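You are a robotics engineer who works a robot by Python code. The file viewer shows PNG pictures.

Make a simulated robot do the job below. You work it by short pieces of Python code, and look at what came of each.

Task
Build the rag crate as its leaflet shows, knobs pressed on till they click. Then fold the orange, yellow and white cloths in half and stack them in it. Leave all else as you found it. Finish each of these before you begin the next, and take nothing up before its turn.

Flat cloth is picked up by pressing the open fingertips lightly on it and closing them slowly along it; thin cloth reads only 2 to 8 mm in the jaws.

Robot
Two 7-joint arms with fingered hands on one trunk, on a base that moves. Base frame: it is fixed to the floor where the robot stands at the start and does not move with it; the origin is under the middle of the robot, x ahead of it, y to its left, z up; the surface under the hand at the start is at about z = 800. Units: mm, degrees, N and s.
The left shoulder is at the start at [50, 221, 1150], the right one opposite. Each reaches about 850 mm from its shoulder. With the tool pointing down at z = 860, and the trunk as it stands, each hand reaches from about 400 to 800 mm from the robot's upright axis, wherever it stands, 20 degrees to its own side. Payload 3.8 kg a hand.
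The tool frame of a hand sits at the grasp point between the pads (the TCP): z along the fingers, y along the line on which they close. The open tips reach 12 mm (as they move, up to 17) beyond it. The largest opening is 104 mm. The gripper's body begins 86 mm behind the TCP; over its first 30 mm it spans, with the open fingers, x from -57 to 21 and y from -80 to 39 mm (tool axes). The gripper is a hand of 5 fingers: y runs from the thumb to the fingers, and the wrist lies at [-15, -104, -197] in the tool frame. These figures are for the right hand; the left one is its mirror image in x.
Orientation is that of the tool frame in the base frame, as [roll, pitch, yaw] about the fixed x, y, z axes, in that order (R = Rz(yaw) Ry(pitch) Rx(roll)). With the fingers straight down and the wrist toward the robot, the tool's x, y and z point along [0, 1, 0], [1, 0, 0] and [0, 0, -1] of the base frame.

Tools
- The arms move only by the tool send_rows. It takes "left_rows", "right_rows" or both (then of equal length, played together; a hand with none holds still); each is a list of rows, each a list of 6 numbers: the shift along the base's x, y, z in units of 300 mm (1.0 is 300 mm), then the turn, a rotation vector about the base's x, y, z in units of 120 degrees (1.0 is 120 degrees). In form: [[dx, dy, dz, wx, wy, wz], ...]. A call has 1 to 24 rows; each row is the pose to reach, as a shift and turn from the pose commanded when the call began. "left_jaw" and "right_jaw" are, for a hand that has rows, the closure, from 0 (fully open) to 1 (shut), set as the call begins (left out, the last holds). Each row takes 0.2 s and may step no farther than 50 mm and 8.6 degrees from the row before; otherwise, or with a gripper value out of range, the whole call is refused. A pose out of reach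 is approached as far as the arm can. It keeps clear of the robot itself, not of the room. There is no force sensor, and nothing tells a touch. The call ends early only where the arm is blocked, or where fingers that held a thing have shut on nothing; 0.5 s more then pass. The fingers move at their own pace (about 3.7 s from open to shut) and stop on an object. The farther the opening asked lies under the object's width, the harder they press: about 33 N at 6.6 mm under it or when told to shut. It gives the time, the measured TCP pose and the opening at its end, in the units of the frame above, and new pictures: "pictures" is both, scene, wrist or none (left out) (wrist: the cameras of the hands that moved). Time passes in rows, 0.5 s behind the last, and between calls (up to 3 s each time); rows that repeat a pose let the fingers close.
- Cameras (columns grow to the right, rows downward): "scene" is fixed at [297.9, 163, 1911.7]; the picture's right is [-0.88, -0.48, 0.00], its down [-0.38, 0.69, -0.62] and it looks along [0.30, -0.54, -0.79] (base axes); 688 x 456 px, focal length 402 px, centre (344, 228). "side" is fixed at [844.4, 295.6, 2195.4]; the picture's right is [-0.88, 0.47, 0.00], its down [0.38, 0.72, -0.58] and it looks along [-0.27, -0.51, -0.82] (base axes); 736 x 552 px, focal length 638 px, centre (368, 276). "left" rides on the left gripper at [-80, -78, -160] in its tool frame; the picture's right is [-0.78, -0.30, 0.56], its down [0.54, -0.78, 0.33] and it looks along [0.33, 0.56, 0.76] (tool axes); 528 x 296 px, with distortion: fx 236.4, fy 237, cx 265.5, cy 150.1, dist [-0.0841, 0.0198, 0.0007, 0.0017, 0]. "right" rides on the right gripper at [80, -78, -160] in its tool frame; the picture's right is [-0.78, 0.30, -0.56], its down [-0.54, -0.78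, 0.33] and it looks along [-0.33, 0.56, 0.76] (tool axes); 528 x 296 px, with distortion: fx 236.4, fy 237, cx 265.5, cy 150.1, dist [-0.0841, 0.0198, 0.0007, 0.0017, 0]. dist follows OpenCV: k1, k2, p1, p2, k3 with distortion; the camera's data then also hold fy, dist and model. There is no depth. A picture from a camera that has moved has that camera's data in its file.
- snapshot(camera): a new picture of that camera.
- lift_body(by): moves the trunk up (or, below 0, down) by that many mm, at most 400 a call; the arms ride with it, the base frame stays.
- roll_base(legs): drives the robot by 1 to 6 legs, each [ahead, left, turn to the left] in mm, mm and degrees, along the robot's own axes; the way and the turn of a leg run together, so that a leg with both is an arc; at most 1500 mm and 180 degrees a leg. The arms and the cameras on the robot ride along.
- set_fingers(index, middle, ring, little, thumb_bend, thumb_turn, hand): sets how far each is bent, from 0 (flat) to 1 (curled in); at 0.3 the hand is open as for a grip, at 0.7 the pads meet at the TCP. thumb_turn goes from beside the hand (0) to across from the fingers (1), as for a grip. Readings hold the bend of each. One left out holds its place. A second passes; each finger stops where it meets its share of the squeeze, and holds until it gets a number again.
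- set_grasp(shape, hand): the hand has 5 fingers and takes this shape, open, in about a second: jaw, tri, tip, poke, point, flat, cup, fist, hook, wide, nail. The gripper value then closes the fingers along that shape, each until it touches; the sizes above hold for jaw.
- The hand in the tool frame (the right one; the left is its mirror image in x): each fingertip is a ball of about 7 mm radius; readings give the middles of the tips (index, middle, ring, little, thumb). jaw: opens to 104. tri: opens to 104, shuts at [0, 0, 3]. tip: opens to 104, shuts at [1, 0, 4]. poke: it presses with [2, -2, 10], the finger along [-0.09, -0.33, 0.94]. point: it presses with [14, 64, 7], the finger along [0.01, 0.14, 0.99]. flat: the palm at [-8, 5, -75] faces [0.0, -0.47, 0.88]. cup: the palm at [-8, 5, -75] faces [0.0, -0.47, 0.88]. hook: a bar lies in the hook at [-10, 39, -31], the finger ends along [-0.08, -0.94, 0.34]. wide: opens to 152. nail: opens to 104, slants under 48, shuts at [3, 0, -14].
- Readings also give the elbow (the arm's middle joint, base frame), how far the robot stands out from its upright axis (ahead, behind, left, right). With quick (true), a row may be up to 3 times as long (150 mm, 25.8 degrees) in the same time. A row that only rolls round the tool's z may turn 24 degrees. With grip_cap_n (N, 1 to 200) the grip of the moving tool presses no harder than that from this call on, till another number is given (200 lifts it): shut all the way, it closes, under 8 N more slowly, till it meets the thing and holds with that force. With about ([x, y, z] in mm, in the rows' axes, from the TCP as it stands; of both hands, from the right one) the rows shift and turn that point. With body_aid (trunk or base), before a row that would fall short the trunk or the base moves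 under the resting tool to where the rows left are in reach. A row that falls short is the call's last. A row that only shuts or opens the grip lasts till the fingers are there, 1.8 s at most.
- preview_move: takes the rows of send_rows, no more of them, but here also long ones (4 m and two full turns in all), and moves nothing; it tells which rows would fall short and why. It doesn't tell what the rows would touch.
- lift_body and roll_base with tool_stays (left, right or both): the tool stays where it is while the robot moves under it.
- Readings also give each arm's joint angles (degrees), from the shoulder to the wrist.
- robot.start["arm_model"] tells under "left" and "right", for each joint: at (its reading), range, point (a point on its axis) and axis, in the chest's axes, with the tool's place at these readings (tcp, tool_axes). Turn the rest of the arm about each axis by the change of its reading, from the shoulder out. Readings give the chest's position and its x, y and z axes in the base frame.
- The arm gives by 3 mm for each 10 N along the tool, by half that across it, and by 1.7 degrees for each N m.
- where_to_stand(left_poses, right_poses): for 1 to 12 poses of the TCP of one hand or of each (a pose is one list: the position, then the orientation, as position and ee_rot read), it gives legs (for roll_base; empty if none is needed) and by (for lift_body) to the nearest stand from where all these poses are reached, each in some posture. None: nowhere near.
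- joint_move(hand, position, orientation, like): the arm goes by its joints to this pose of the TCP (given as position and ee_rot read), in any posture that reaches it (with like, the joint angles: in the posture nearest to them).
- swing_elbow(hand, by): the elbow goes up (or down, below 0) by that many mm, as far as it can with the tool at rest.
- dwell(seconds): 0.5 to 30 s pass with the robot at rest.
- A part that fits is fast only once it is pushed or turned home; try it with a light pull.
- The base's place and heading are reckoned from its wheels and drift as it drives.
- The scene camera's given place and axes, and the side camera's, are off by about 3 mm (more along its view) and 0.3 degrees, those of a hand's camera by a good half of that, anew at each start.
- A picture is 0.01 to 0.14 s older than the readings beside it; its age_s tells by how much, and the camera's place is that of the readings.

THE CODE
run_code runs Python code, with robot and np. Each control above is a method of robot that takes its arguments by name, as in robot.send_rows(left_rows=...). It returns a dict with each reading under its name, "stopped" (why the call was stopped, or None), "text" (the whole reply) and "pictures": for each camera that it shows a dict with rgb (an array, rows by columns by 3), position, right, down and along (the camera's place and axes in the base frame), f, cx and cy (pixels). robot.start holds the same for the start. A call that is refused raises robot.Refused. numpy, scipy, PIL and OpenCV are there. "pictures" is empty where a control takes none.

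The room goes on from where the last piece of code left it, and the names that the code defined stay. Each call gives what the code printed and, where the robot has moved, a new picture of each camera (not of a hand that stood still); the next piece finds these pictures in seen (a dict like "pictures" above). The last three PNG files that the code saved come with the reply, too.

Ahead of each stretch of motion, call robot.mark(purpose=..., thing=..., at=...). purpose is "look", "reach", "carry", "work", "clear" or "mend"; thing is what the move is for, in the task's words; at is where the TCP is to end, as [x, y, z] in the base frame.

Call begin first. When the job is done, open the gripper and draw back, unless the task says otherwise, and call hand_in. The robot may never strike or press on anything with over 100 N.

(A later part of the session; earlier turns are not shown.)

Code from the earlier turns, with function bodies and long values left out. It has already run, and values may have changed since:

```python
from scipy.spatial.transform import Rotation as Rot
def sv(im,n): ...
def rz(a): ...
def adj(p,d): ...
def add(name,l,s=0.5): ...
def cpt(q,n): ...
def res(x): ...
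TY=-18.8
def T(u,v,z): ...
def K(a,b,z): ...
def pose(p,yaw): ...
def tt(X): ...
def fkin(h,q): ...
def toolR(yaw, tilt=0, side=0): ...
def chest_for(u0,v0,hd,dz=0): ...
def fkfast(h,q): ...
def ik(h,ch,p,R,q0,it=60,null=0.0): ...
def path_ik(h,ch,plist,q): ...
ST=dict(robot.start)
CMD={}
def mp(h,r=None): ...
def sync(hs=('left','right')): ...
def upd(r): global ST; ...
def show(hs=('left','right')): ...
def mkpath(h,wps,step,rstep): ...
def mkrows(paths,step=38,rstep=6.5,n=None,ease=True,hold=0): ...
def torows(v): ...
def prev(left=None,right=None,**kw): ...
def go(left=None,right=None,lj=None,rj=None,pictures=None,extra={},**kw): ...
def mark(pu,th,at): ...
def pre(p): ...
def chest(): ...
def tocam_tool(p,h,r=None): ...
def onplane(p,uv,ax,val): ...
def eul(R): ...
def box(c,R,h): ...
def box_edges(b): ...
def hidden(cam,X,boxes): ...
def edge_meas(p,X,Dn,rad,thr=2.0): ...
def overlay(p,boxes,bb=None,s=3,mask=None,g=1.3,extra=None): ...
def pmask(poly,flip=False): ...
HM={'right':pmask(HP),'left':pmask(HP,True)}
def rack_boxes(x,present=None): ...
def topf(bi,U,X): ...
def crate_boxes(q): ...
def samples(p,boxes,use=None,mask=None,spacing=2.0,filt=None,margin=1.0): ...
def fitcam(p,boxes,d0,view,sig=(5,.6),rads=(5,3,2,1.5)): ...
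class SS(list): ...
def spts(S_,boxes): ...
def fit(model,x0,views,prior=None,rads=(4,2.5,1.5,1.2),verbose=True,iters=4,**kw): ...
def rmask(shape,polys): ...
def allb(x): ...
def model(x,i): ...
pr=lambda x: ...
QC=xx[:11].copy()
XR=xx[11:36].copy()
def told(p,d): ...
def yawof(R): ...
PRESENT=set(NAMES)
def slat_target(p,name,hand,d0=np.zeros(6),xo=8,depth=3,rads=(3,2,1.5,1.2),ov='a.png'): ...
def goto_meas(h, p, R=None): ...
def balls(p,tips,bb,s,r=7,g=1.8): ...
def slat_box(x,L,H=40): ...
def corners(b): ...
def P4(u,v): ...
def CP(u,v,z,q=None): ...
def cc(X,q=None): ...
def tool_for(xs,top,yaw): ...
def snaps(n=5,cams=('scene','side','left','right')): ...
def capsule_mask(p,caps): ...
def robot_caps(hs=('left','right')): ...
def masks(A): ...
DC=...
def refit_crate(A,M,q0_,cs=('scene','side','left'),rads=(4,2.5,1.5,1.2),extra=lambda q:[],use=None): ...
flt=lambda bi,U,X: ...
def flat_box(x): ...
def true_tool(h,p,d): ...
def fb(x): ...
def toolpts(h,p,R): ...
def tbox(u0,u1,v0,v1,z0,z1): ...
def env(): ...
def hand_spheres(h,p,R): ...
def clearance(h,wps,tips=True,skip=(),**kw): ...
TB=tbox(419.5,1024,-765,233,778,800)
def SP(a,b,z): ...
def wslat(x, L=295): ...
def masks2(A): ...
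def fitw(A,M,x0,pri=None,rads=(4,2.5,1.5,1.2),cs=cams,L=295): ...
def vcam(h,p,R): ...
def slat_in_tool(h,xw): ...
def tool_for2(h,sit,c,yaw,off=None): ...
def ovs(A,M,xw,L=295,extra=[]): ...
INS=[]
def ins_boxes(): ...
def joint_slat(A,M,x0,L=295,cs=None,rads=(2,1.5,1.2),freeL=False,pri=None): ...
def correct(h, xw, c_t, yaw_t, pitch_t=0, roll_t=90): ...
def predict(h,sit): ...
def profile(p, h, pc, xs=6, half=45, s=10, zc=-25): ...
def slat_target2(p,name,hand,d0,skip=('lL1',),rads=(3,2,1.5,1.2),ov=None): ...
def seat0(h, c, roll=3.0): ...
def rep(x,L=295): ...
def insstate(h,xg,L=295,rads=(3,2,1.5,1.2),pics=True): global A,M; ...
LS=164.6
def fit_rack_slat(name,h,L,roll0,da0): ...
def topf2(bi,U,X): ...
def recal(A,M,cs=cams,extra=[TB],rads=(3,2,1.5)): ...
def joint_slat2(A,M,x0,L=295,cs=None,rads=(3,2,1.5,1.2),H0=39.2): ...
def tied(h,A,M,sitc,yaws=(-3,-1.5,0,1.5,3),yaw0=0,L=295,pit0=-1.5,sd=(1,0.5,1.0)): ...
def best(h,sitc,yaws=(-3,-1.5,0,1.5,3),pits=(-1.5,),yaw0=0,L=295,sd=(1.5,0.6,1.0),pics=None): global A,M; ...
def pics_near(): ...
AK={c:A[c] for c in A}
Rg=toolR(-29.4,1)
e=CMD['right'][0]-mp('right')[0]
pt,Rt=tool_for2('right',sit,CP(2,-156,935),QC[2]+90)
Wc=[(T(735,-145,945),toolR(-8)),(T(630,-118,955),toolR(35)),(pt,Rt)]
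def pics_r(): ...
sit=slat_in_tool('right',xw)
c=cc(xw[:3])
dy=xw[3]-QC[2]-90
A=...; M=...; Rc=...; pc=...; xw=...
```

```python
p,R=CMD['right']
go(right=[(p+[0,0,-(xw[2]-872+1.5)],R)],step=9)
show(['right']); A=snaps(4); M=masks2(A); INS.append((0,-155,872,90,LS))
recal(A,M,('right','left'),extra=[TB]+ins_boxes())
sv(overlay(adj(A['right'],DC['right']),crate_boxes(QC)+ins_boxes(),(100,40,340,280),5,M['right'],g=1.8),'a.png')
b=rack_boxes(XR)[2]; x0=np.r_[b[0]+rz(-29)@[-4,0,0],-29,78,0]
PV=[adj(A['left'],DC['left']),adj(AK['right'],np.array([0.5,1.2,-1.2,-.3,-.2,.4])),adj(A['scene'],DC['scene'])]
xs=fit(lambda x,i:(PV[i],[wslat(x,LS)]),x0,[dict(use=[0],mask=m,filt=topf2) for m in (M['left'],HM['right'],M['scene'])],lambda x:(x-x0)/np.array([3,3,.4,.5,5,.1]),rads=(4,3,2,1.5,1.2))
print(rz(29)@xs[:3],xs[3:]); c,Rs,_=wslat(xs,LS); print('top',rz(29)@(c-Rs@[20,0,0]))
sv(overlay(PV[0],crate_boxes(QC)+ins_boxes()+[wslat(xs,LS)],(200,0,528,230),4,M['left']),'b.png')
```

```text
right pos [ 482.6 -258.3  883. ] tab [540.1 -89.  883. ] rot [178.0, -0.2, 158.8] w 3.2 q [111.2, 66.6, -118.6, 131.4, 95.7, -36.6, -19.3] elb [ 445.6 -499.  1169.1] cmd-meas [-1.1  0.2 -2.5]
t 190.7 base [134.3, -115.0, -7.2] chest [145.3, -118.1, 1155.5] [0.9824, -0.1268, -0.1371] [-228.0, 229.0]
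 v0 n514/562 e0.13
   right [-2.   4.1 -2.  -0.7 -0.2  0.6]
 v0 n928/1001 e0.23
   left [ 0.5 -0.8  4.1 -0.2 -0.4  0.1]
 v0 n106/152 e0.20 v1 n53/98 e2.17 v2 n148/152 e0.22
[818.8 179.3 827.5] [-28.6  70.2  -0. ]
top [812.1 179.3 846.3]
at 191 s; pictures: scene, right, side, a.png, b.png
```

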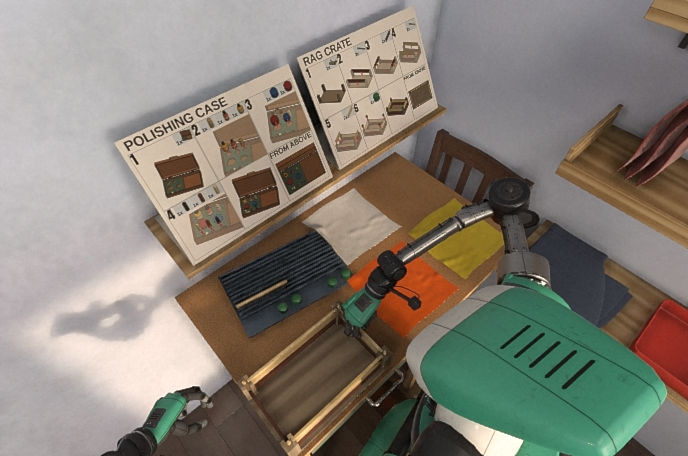

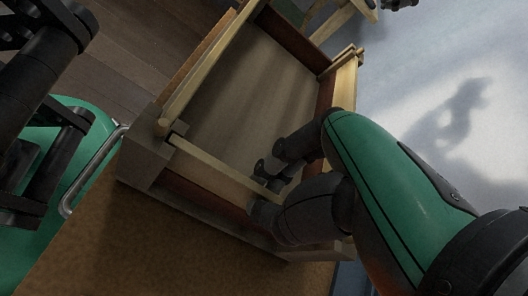

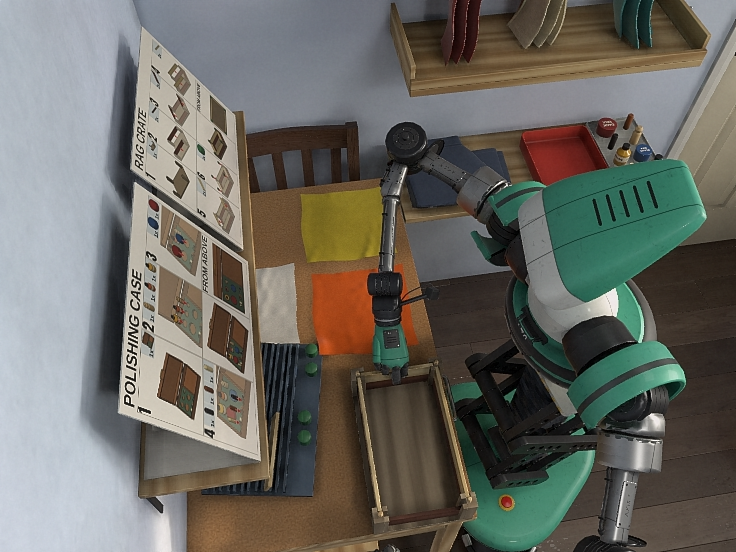

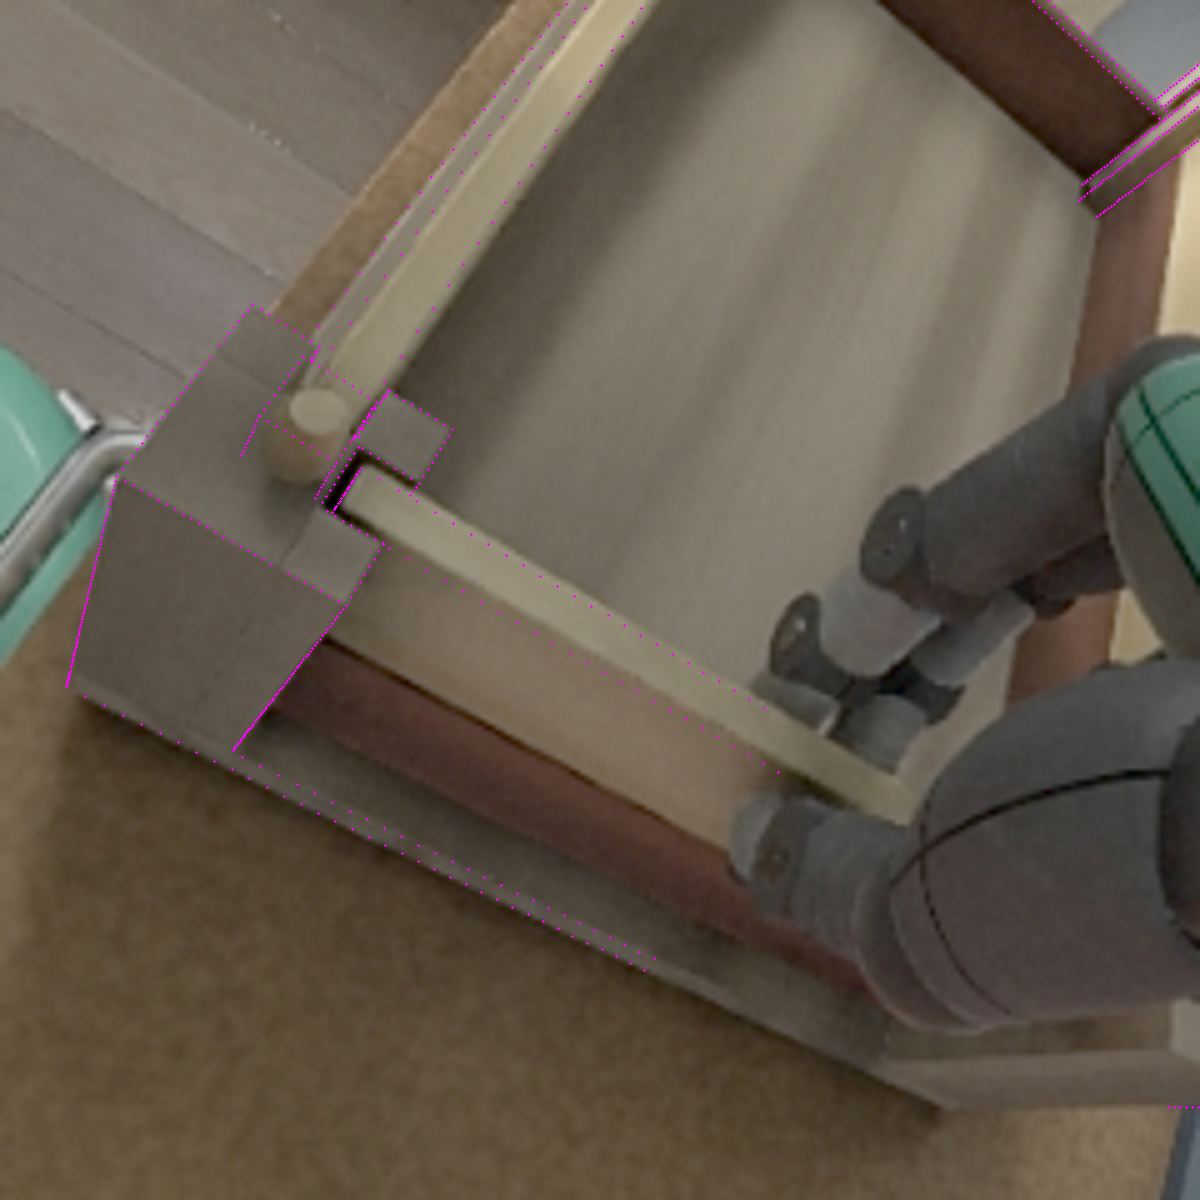

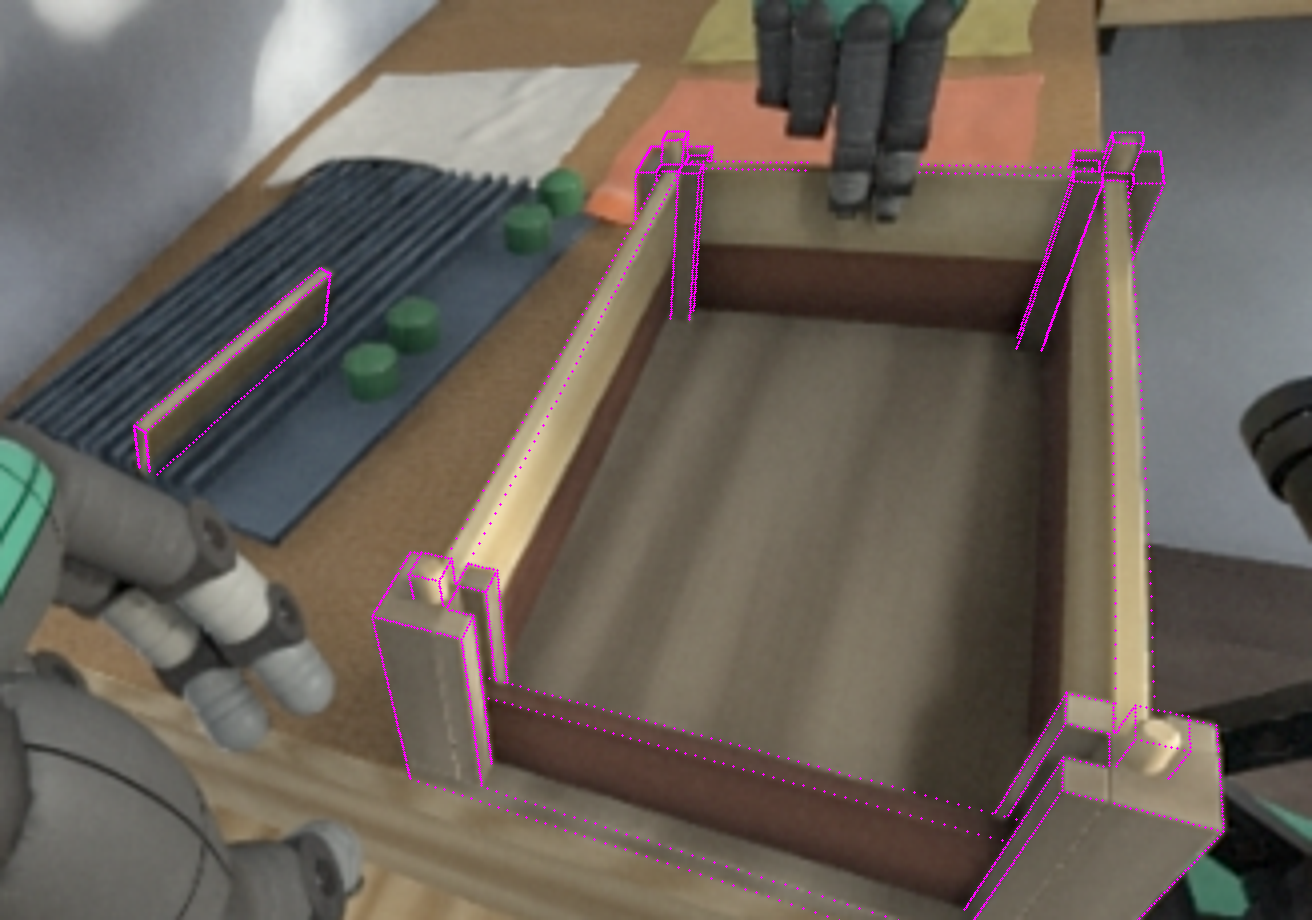

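```python
p,R=CMD['right']
mark('clear','light short slat',CP(0,-168,928))
go(right=[(p+[0,0,2.3],R)],n=2,ease=False,rj=1-30/104)
print(ST['right_gripper_width'])
Wr=[(p+[0,0,30],R),(CP(0,-168,928),toolR(QC[2]+90,14))]
Wl_=[(T(690,240,950),toolR(TY-30,12,-15)),(T(780,90,900),toolR(-31,13,-2)),(K(803,182,865),toolR(-28.7,14))]
clearance('right',Wr); clearance('left',Wl_,skip=('rack',))
mark('reach','light short slat',K(812,182,836))
go(right=Wr,left=Wl_,lj=1-17/104)
show(['left','right']); print(ST['left_fingertips'])
A=snaps(5); M=masks2(A); DC['left']=np.array([-2.2,-1.7,4.3,-0.35,-0.5,0.15])
x,tp=fit_rack_slat('lSL','left',LS,73,-5); print(rz(29)@mp('left')[0])
```

```text
8.4
right 3 rows; joint margin 10; near: {}
left 12 rows; joint margin 29; near: {}
left pos [ 789.4 -229.   865.8] tab [821.1  37.6 865.8] rot [166.0, 0.1, 61.4] w 17.2 q [58.8, 11.7, -51.7, 75.8, 22.4, -56.3, 28.8] elb [396.  242.4 981.1] cmd-meas [ 1.2 -1.1 -0.8]
right pos [ 476.6 -270.3  928.7] tab [ 538.3 -102.3  928.7] rot [166.2, 0.2, 161.0] w 28.6 q [108.8, 79.4, -112.3, 133.8, 115.0, -36.3, -42.2] elb [ 394.3 -534.5 1154. ] cmd-meas [-1.2 -0.3 -0.7]
t 194.7 base [134.3, -115.0, -7.2] chest [145.7, -117.9, 1155.4] [0.9824, -0.1268, -0.1375] [-228.0, 229.0]
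[[-9.1, 15.8, 4.9], [9.4, 14.6, 4.0], [25.4, -6.9, -54.6], [36.6, -8.2, -61.9], [0.5, -16.3, 2.9]]
 v0 n79/79 e0.07
lSL K centre [817.4 179.  828.2] yaw -28.83 roll 73.0 told top [807.6 181.8 845.1] told yaw -28.98
[801.4 182.4 865.8]
at 195 s; pictures: scene, right, left, side, a.png
```

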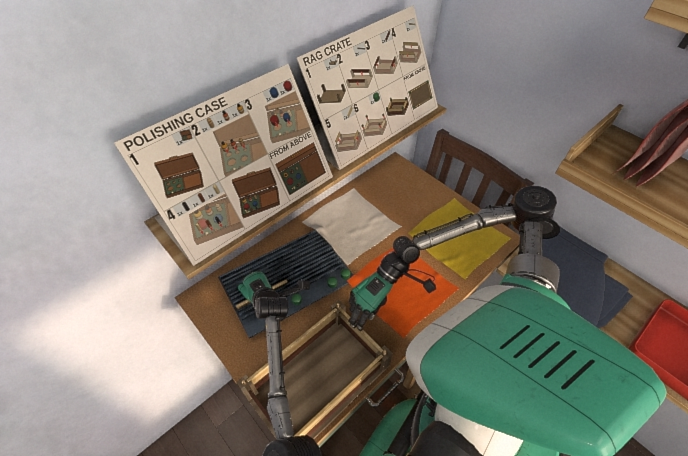

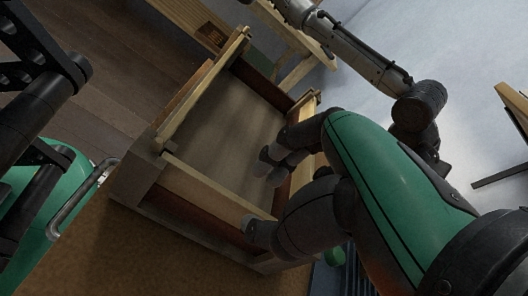

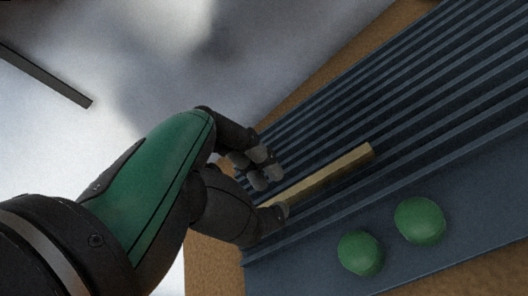

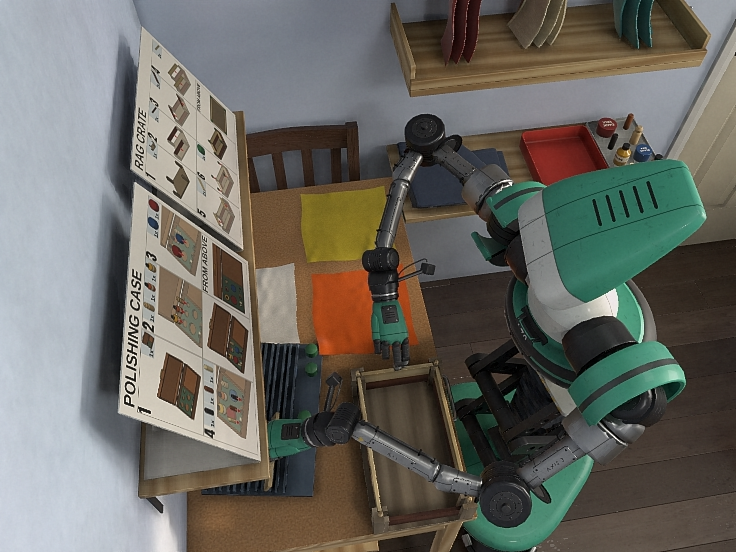

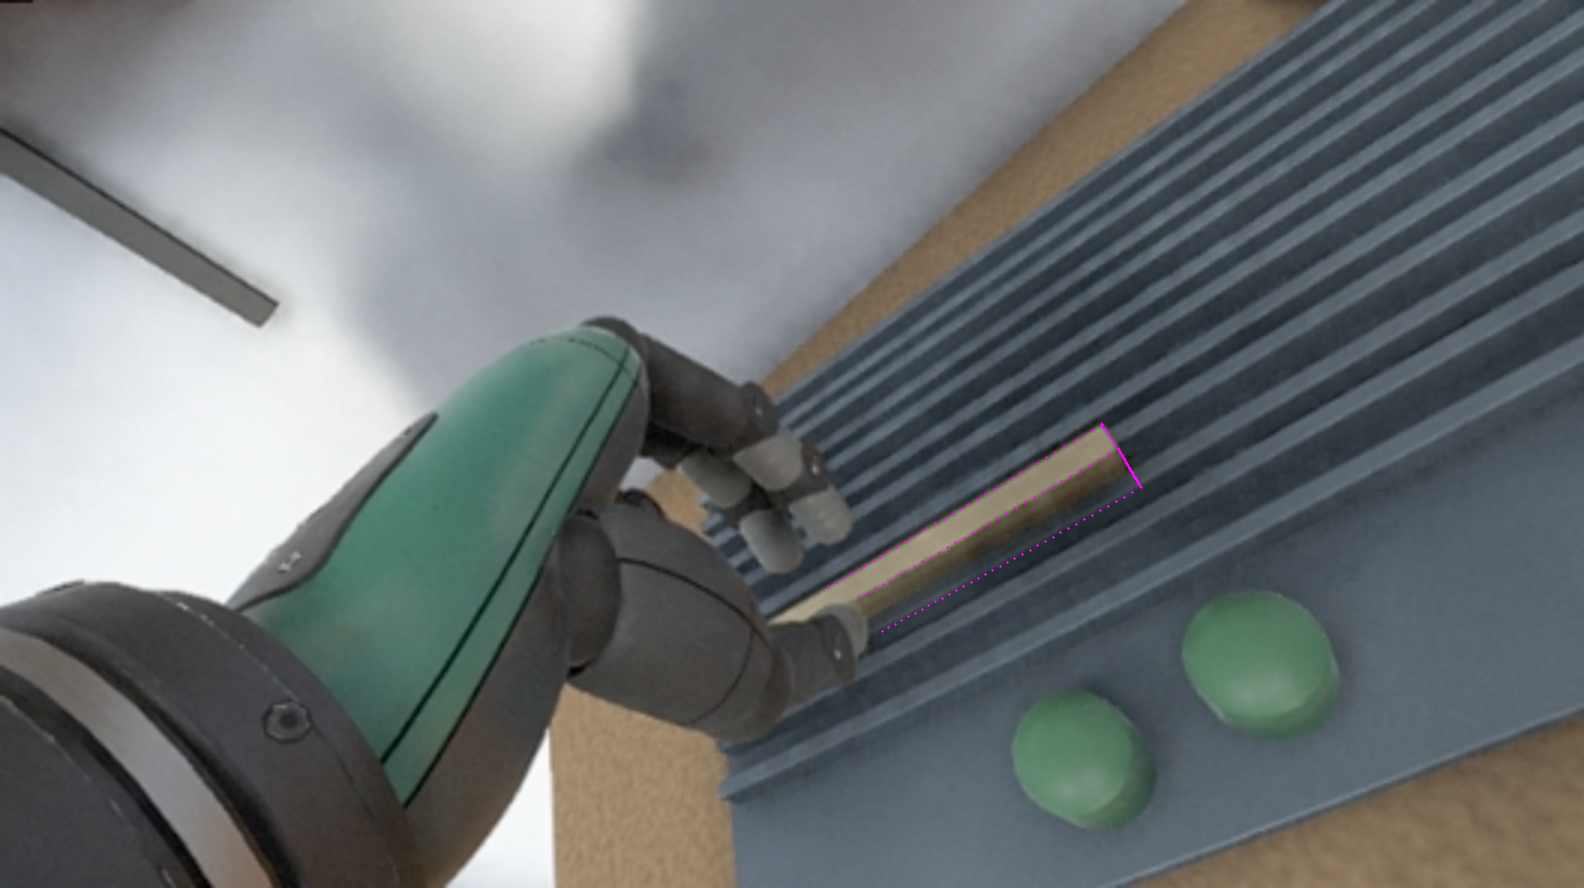

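```python
AKL={c:A[c] for c in A}
Rg=toolR(-29,15); e0=(CMD['left'][0]-mp('left')[0])*[.85,.85,0]
go(left=[(K(805.6,182.2,854)+e0,Rg),(K(811.2,182.2,835.6)+e0,Rg)],step=10)
show(['left']); e=CMD['left'][0]-mp('left')[0]; print(rz(29)@mp('left')[0])
if e[2]>-2.0:
    go(left=[CMD['left']],n=1,ease=False,lj=1.0,extra=dict(grip_cap_n=7))
    print(ST['time'],ST['left_gripper_width'],ST['left_fingertips'])
    if ST['left_gripper_width']<7:
        mark('carry','light short slat',CP(0,155,882))
        r=go(left=[(K(807.5,182.2,851)+e0,toolR(-29,14)),(K(795,182.2,890)+e0,toolR(-29,4))],step=14,rstep=3.5)
        PRESENT.discard('lSL'); show(['left']); print(ST['left_fingertips'])
        A=snaps(4); M=masks2(A)
        x0=predict('left',seat0('left',[-0.5,1,14],0))
        xw=fitw(A,M,x0,pri=lambda x:(x-x0)/np.array([1.5,1.5,1.5,2,3,2]),cs=('left',),rads=(4,3,2,1.5,1.2),L=LS)
        sit=slat_in_tool('left',xw); print(sit[0], np.degrees(Rot.from_matrix(sit[1]@seat0('left',[0,0,0],0)[1].T).as_rotvec()))
        sv(overlay(adj(A['left'],DC['left']),[wslat(xw,LS)],(180,60,460,260),5,M['left'],g=2),'a.png')
```

```text
left pos [ 798.  -234.1  836.2] tab [830.9  35.6 836.2] rot [165.1, 0.0, 61.1] w 17.2 q [57.6, 9.9, -52.4, 70.4, 20.7, -50.5, 28.2] elb [395.1 232.7 974.8] cmd-meas [ 0.8 -0.8 -0.6]
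t 196.0 base [134.3, -115.0, -7.2] chest [145.6, -118.3, 1155.4] [0.9824, -0.1267, -0.1375] [-228.0, 229.0]
[811.4 182.1 836.2]
197.5 4.8 [[-9.2, 8.2, 4.2], [9.1, 9.8, 4.0], [24.8, -6.8, -60.2], [35.9, -7.2, -66.3], [0.5, -10.0, 3.7]]
left pos [ 783.8 -226.8  890.9] tab [815.1  37.9 890.9] rot [176.0, 0.1, 61.2] w 5.0 q [66.2, 8.5, -51.2, 70.3, 31.6, -67.7, 24.2] elb [ 419.9  230.5 1012. ] cmd-meas [ 0.8 -0.2 -0.9]
t 199.0 base [134.3, -115.0, -7.2] chest [145.9, -118.5, 1154.6] [0.9822, -0.1267, -0.1383] [-228.0, 229.0]
[[-9.2, 8.2, 4.2], [9.0, 10.4, 3.5], [24.7, -5.0, -66.2], [37.8, -5.7, -70.9], [0.5, -10.0, 3.7]]
 v0 n105/105 e0.07
[-1.4  1.7 14.4] [-4.5 -0.1  1.6]
at 199 s; pictures: scene, left, side, a.png
```

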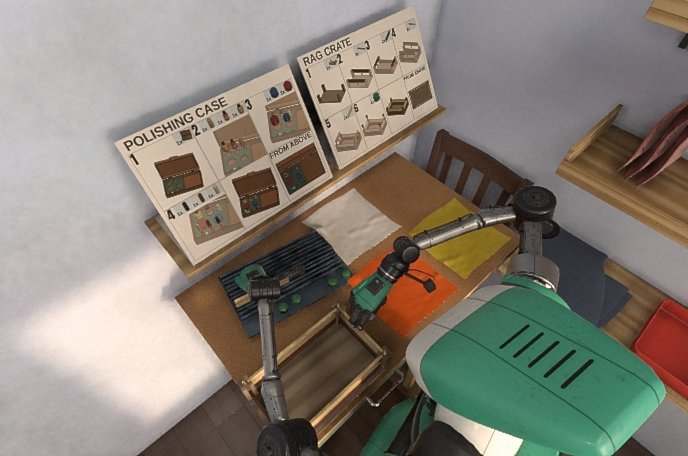

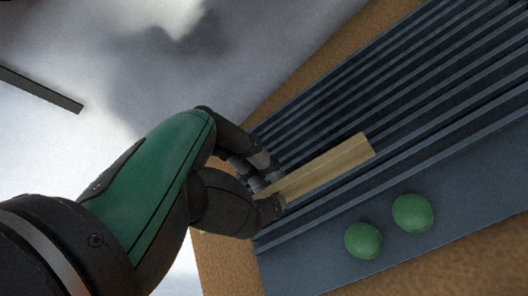

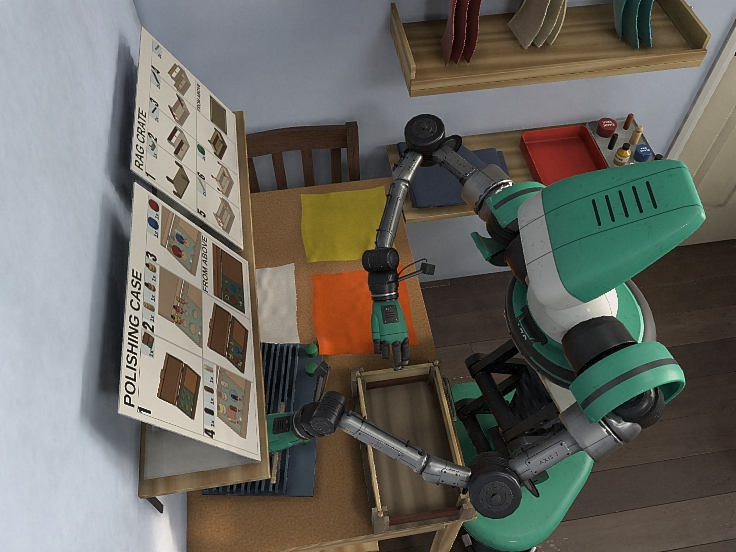

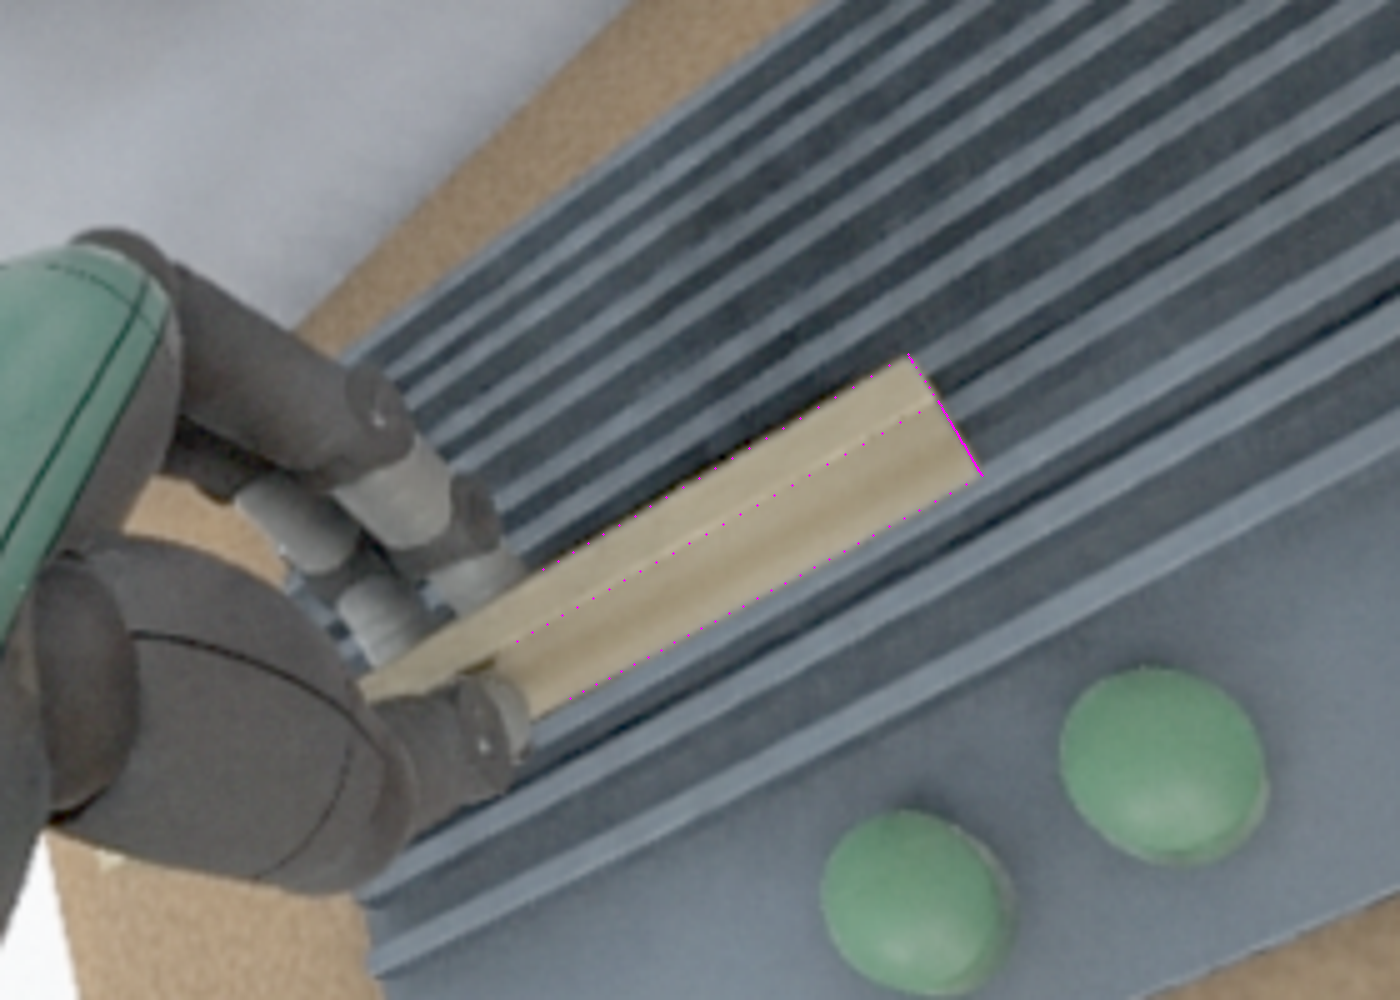

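```python
AKL2={c:A[c] for c in A}
pt,Rt=tool_for2('left',sit,CP(-0.5,152.5,935.5),QC[2]-90); print(pt,eul(Rt))
Wc=[(T(755,105,945),toolR(-50)),(T(635,195,958),toolR(-88,-2)),(pt,Rt)]
clearance('left',Wc,skip=('rack',))
r=go(left=Wc,step=32)
show(['left']); print(ST['left_fingertips'])
A=snaps(5); M=masks2(A)
DC['left']=np.array([0.4,-0.7,3.6,-0.4,-0.4,0.1]); xw=predict('left',sit)
recal(A,M,('right','left'),extra=[wslat(xw,LS),TB]+ins_boxes(),rads=(4,3,2,1.5))
xw=best('left',sit[0],yaws=(-2,0,2),pits=(0,),yaw0=-90,L=LS,sd=(2,1,1.2))
def pics_l():
    Bx=crate_boxes(QC)+[tied.sl(xw)]
    sv(overlay(adj(A['left'],DC['left']),Bx,(200,100,440,270),6,M['left'],g=1.4),'a.png')
    sv(overlay(adj(A['right'],DC['right']),Bx,(230,0,370,120),8,M['right']),'c.png')
pics_l()
```

```text
[582.2  34.9 944.8] [-175.28446807830673, 0.4147443222633726, -17.618305769771993]
left 14 rows; joint margin 22; near: {}
left pos [581.1  36.  945.6] tab [538.5 221.3 945.6] rot [-175.5, 0.2, -17.8] w 5.0 q [48.6, 53.2, -28.5, 108.8, 97.7, -98.3, -56.3] elb [ 264.9  408.1 1024.9] cmd-meas [ 1.1 -1.1 -0.8]
t 202.3 base [134.3, -115.0, -7.2] chest [145.7, -118.1, 1154.4] [0.9822, -0.1268, -0.1383] [-228.0, 229.0]
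[[-9.2, 8.2, 4.2], [9.0, 10.4, 3.5], [24.7, -5.0, -66.2], [37.8, -5.7, -70.9], [0.5, -10.0, 3.7]]
 v0 n678/754 e0.14
   right [-2.1  4.6 -1.3 -0.6 -0.2  0.6]
 v0 n583/632 e0.27
   left [-0.6 -0.5  3.6 -0.4 -0.5  0.1]
scores [2.9, 2.89, 2.89]
 v0 n129/129 e0.33 v1 n93/103 e0.20 v2 n111/111 e0.28 v3 n202/205 e0.20
  centre [ -1.42 154.88 935.22] dyaw -0.63 roll 91.05 pitch 0.16 bottom ends [ 80.93 154.35 915.45] [-83.66 156.14 915.  ]
at 202 s; pictures: scene, left, side, a.png, c.png
```

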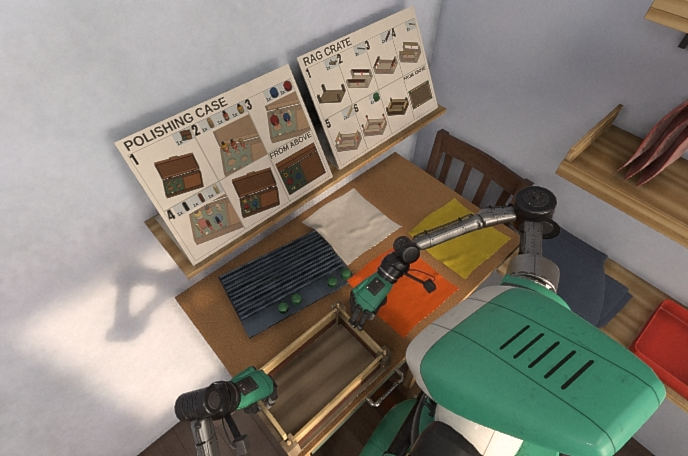

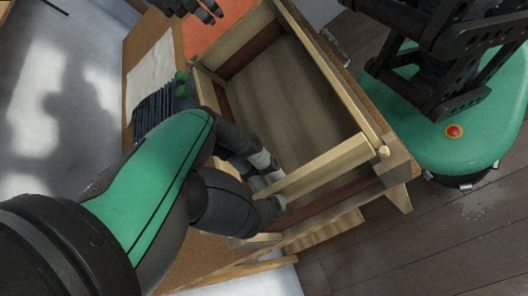

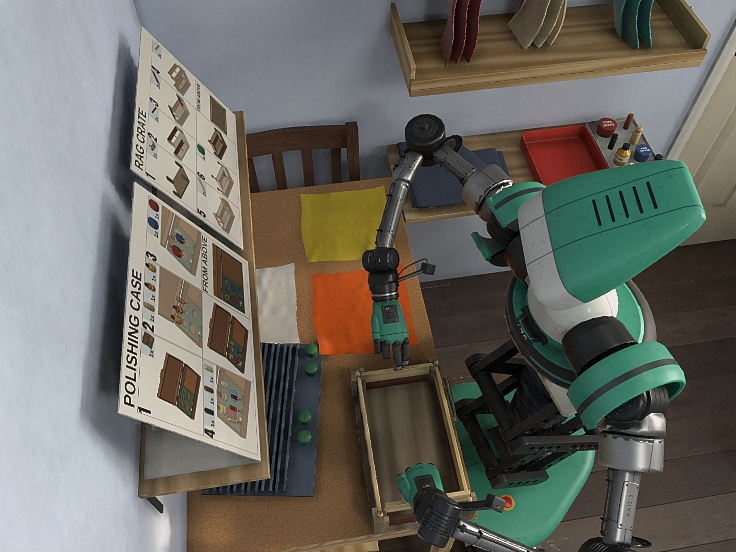

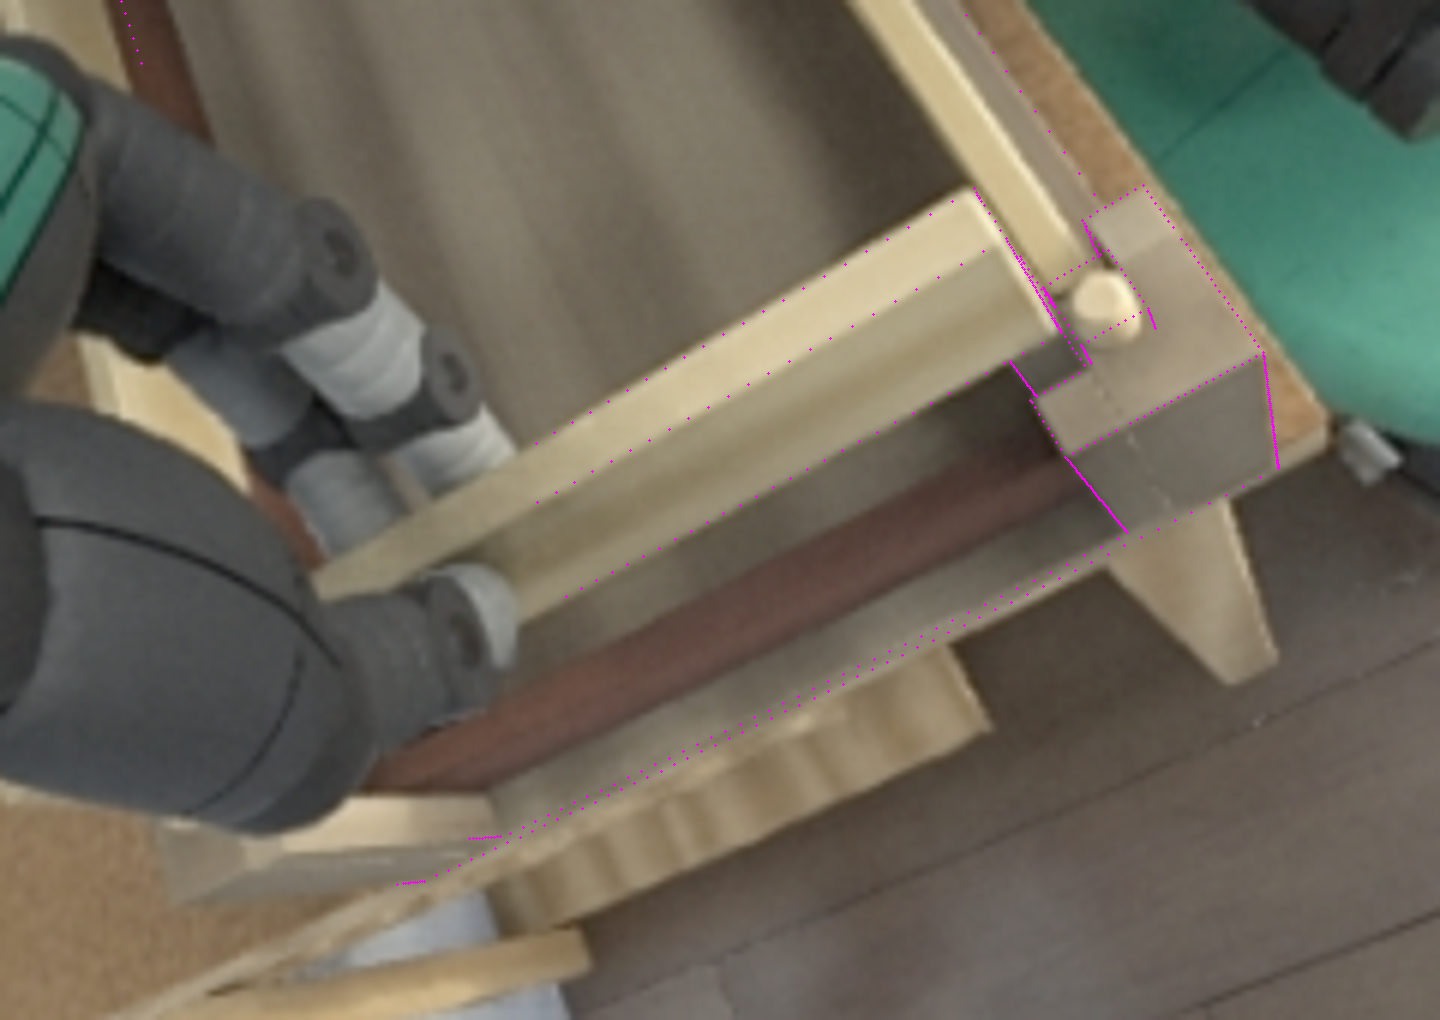

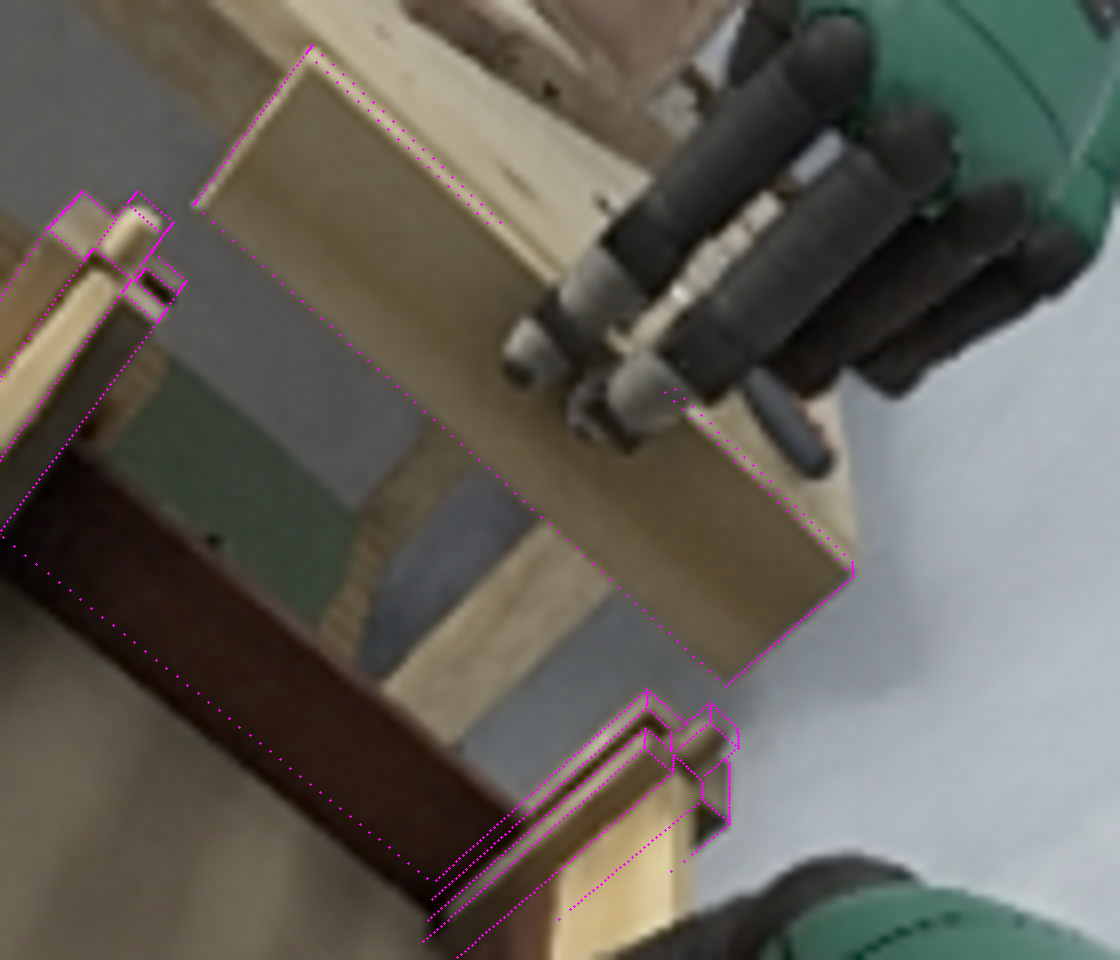

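```python
sit=slat_in_tool('left',xw)
pc,Rc=correct('left',xw,CP(0,155,917.8),QC[2]-90,0)
go(left=[(pc+[0,0,10],Rc),(pc,Rc)],step=7)
show(['left'])
A=snaps(5); M=masks2(A); recal(A,M,('left',),extra=[wslat(predict('left',sit),LS),TB]+ins_boxes())
xw=best('left',sit[0],yaws=(-1,0,1),pits=(0,),yaw0=-90,L=LS); pics_l()
c=cc(xw[:3]); dy=xw[3]-QC[2]+90
if abs(c[0])<1.3 and abs(c[1]-155)<1.2 and abs(dy)<0.8:
    pc,Rc=correct('left',xw,CP(c[0]*.3,155+(c[1]-155)*.3,xw[2]-1.2),QC[2]-90+dy*.3,xw[5],90)
    go(left=[(pc,Rc),(pc+[0,0,-12],Rc)],step=3.8,ease=False)
    show(['left'])
    A=snaps(4); M=masks2(A); recal(A,M,('left',),extra=[wslat(predict('left',sit),LS),TB]+ins_boxes())
    xw=best('left',sit[0],yaws=(-1,0,1),pits=(0,),yaw0=-90,L=LS); pics_l()
```

```text
left pos [583.   35.7 928.1] tab [540.4 221.7 928.1] rot [-176.4, 0.5, -17.1] w 4.8 q [46.2, 53.3, -28.6, 108.0, 96.9, -96.2, -57.8] elb [ 259.4  407.4 1019.1] cmd-meas [ 0.7 -0.9 -0.7]
t 203.2 base [134.3, -115.0, -7.2] chest [145.9, -118.2, 1154.4] [0.9822, -0.1267, -0.1385] [-228.0, 229.0]
 v0 n516/573 e0.22
   left [-0.9 -0.6  4.  -0.3 -0.6  0.1]
scores [3.18, 3.18, 3.18]
 v0 n128/128 e0.30 v1 n112/113 e0.21 v2 n137/137 e0.08 v3 n224/231 e0.20
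  centre [  0.7  155.22 917.91] dyaw -0.16 roll 91.72 pitch -0.61 bottom ends [ 82.78 155.59 897.04] [-81.81 156.06 898.8 ]
left pos [582.7  36.5 914.8] tab [539.8 222.3 914.8] rot [-177.9, 0.5, -17.1] w 4.8 q [43.8, 53.7, -28.1, 107.4, 97.1, -94.4, -59.9] elb [ 252.1  408.  1015. ] cmd-meas [ 0.7 -1.3 -0.6]
t 204.2 base [134.3, -115.0, -7.2] chest [146.0, -118.2, 1154.4] [0.9822, -0.1267, -0.1386] [-228.0, 229.0]
 v0 n502/552 e0.23
   left [-0.3 -0.5  4.3 -0.3 -0.6  0.1]
scores [3.12, 3.11, 3.1]
 v0 n112/113 e0.29 v1 n115/115 e0.30 v2 n130/130 e0.08 v3 n201/207 e0.18
  centre [  0.42 155.65 904.43] dyaw -0.03 roll 90.47 pitch -0.61 bottom ends [ 82.5  155.77 883.56] [-82.09 155.86 885.31]
at 204 s; pictures: scene, left, side, a.png, c.png
```

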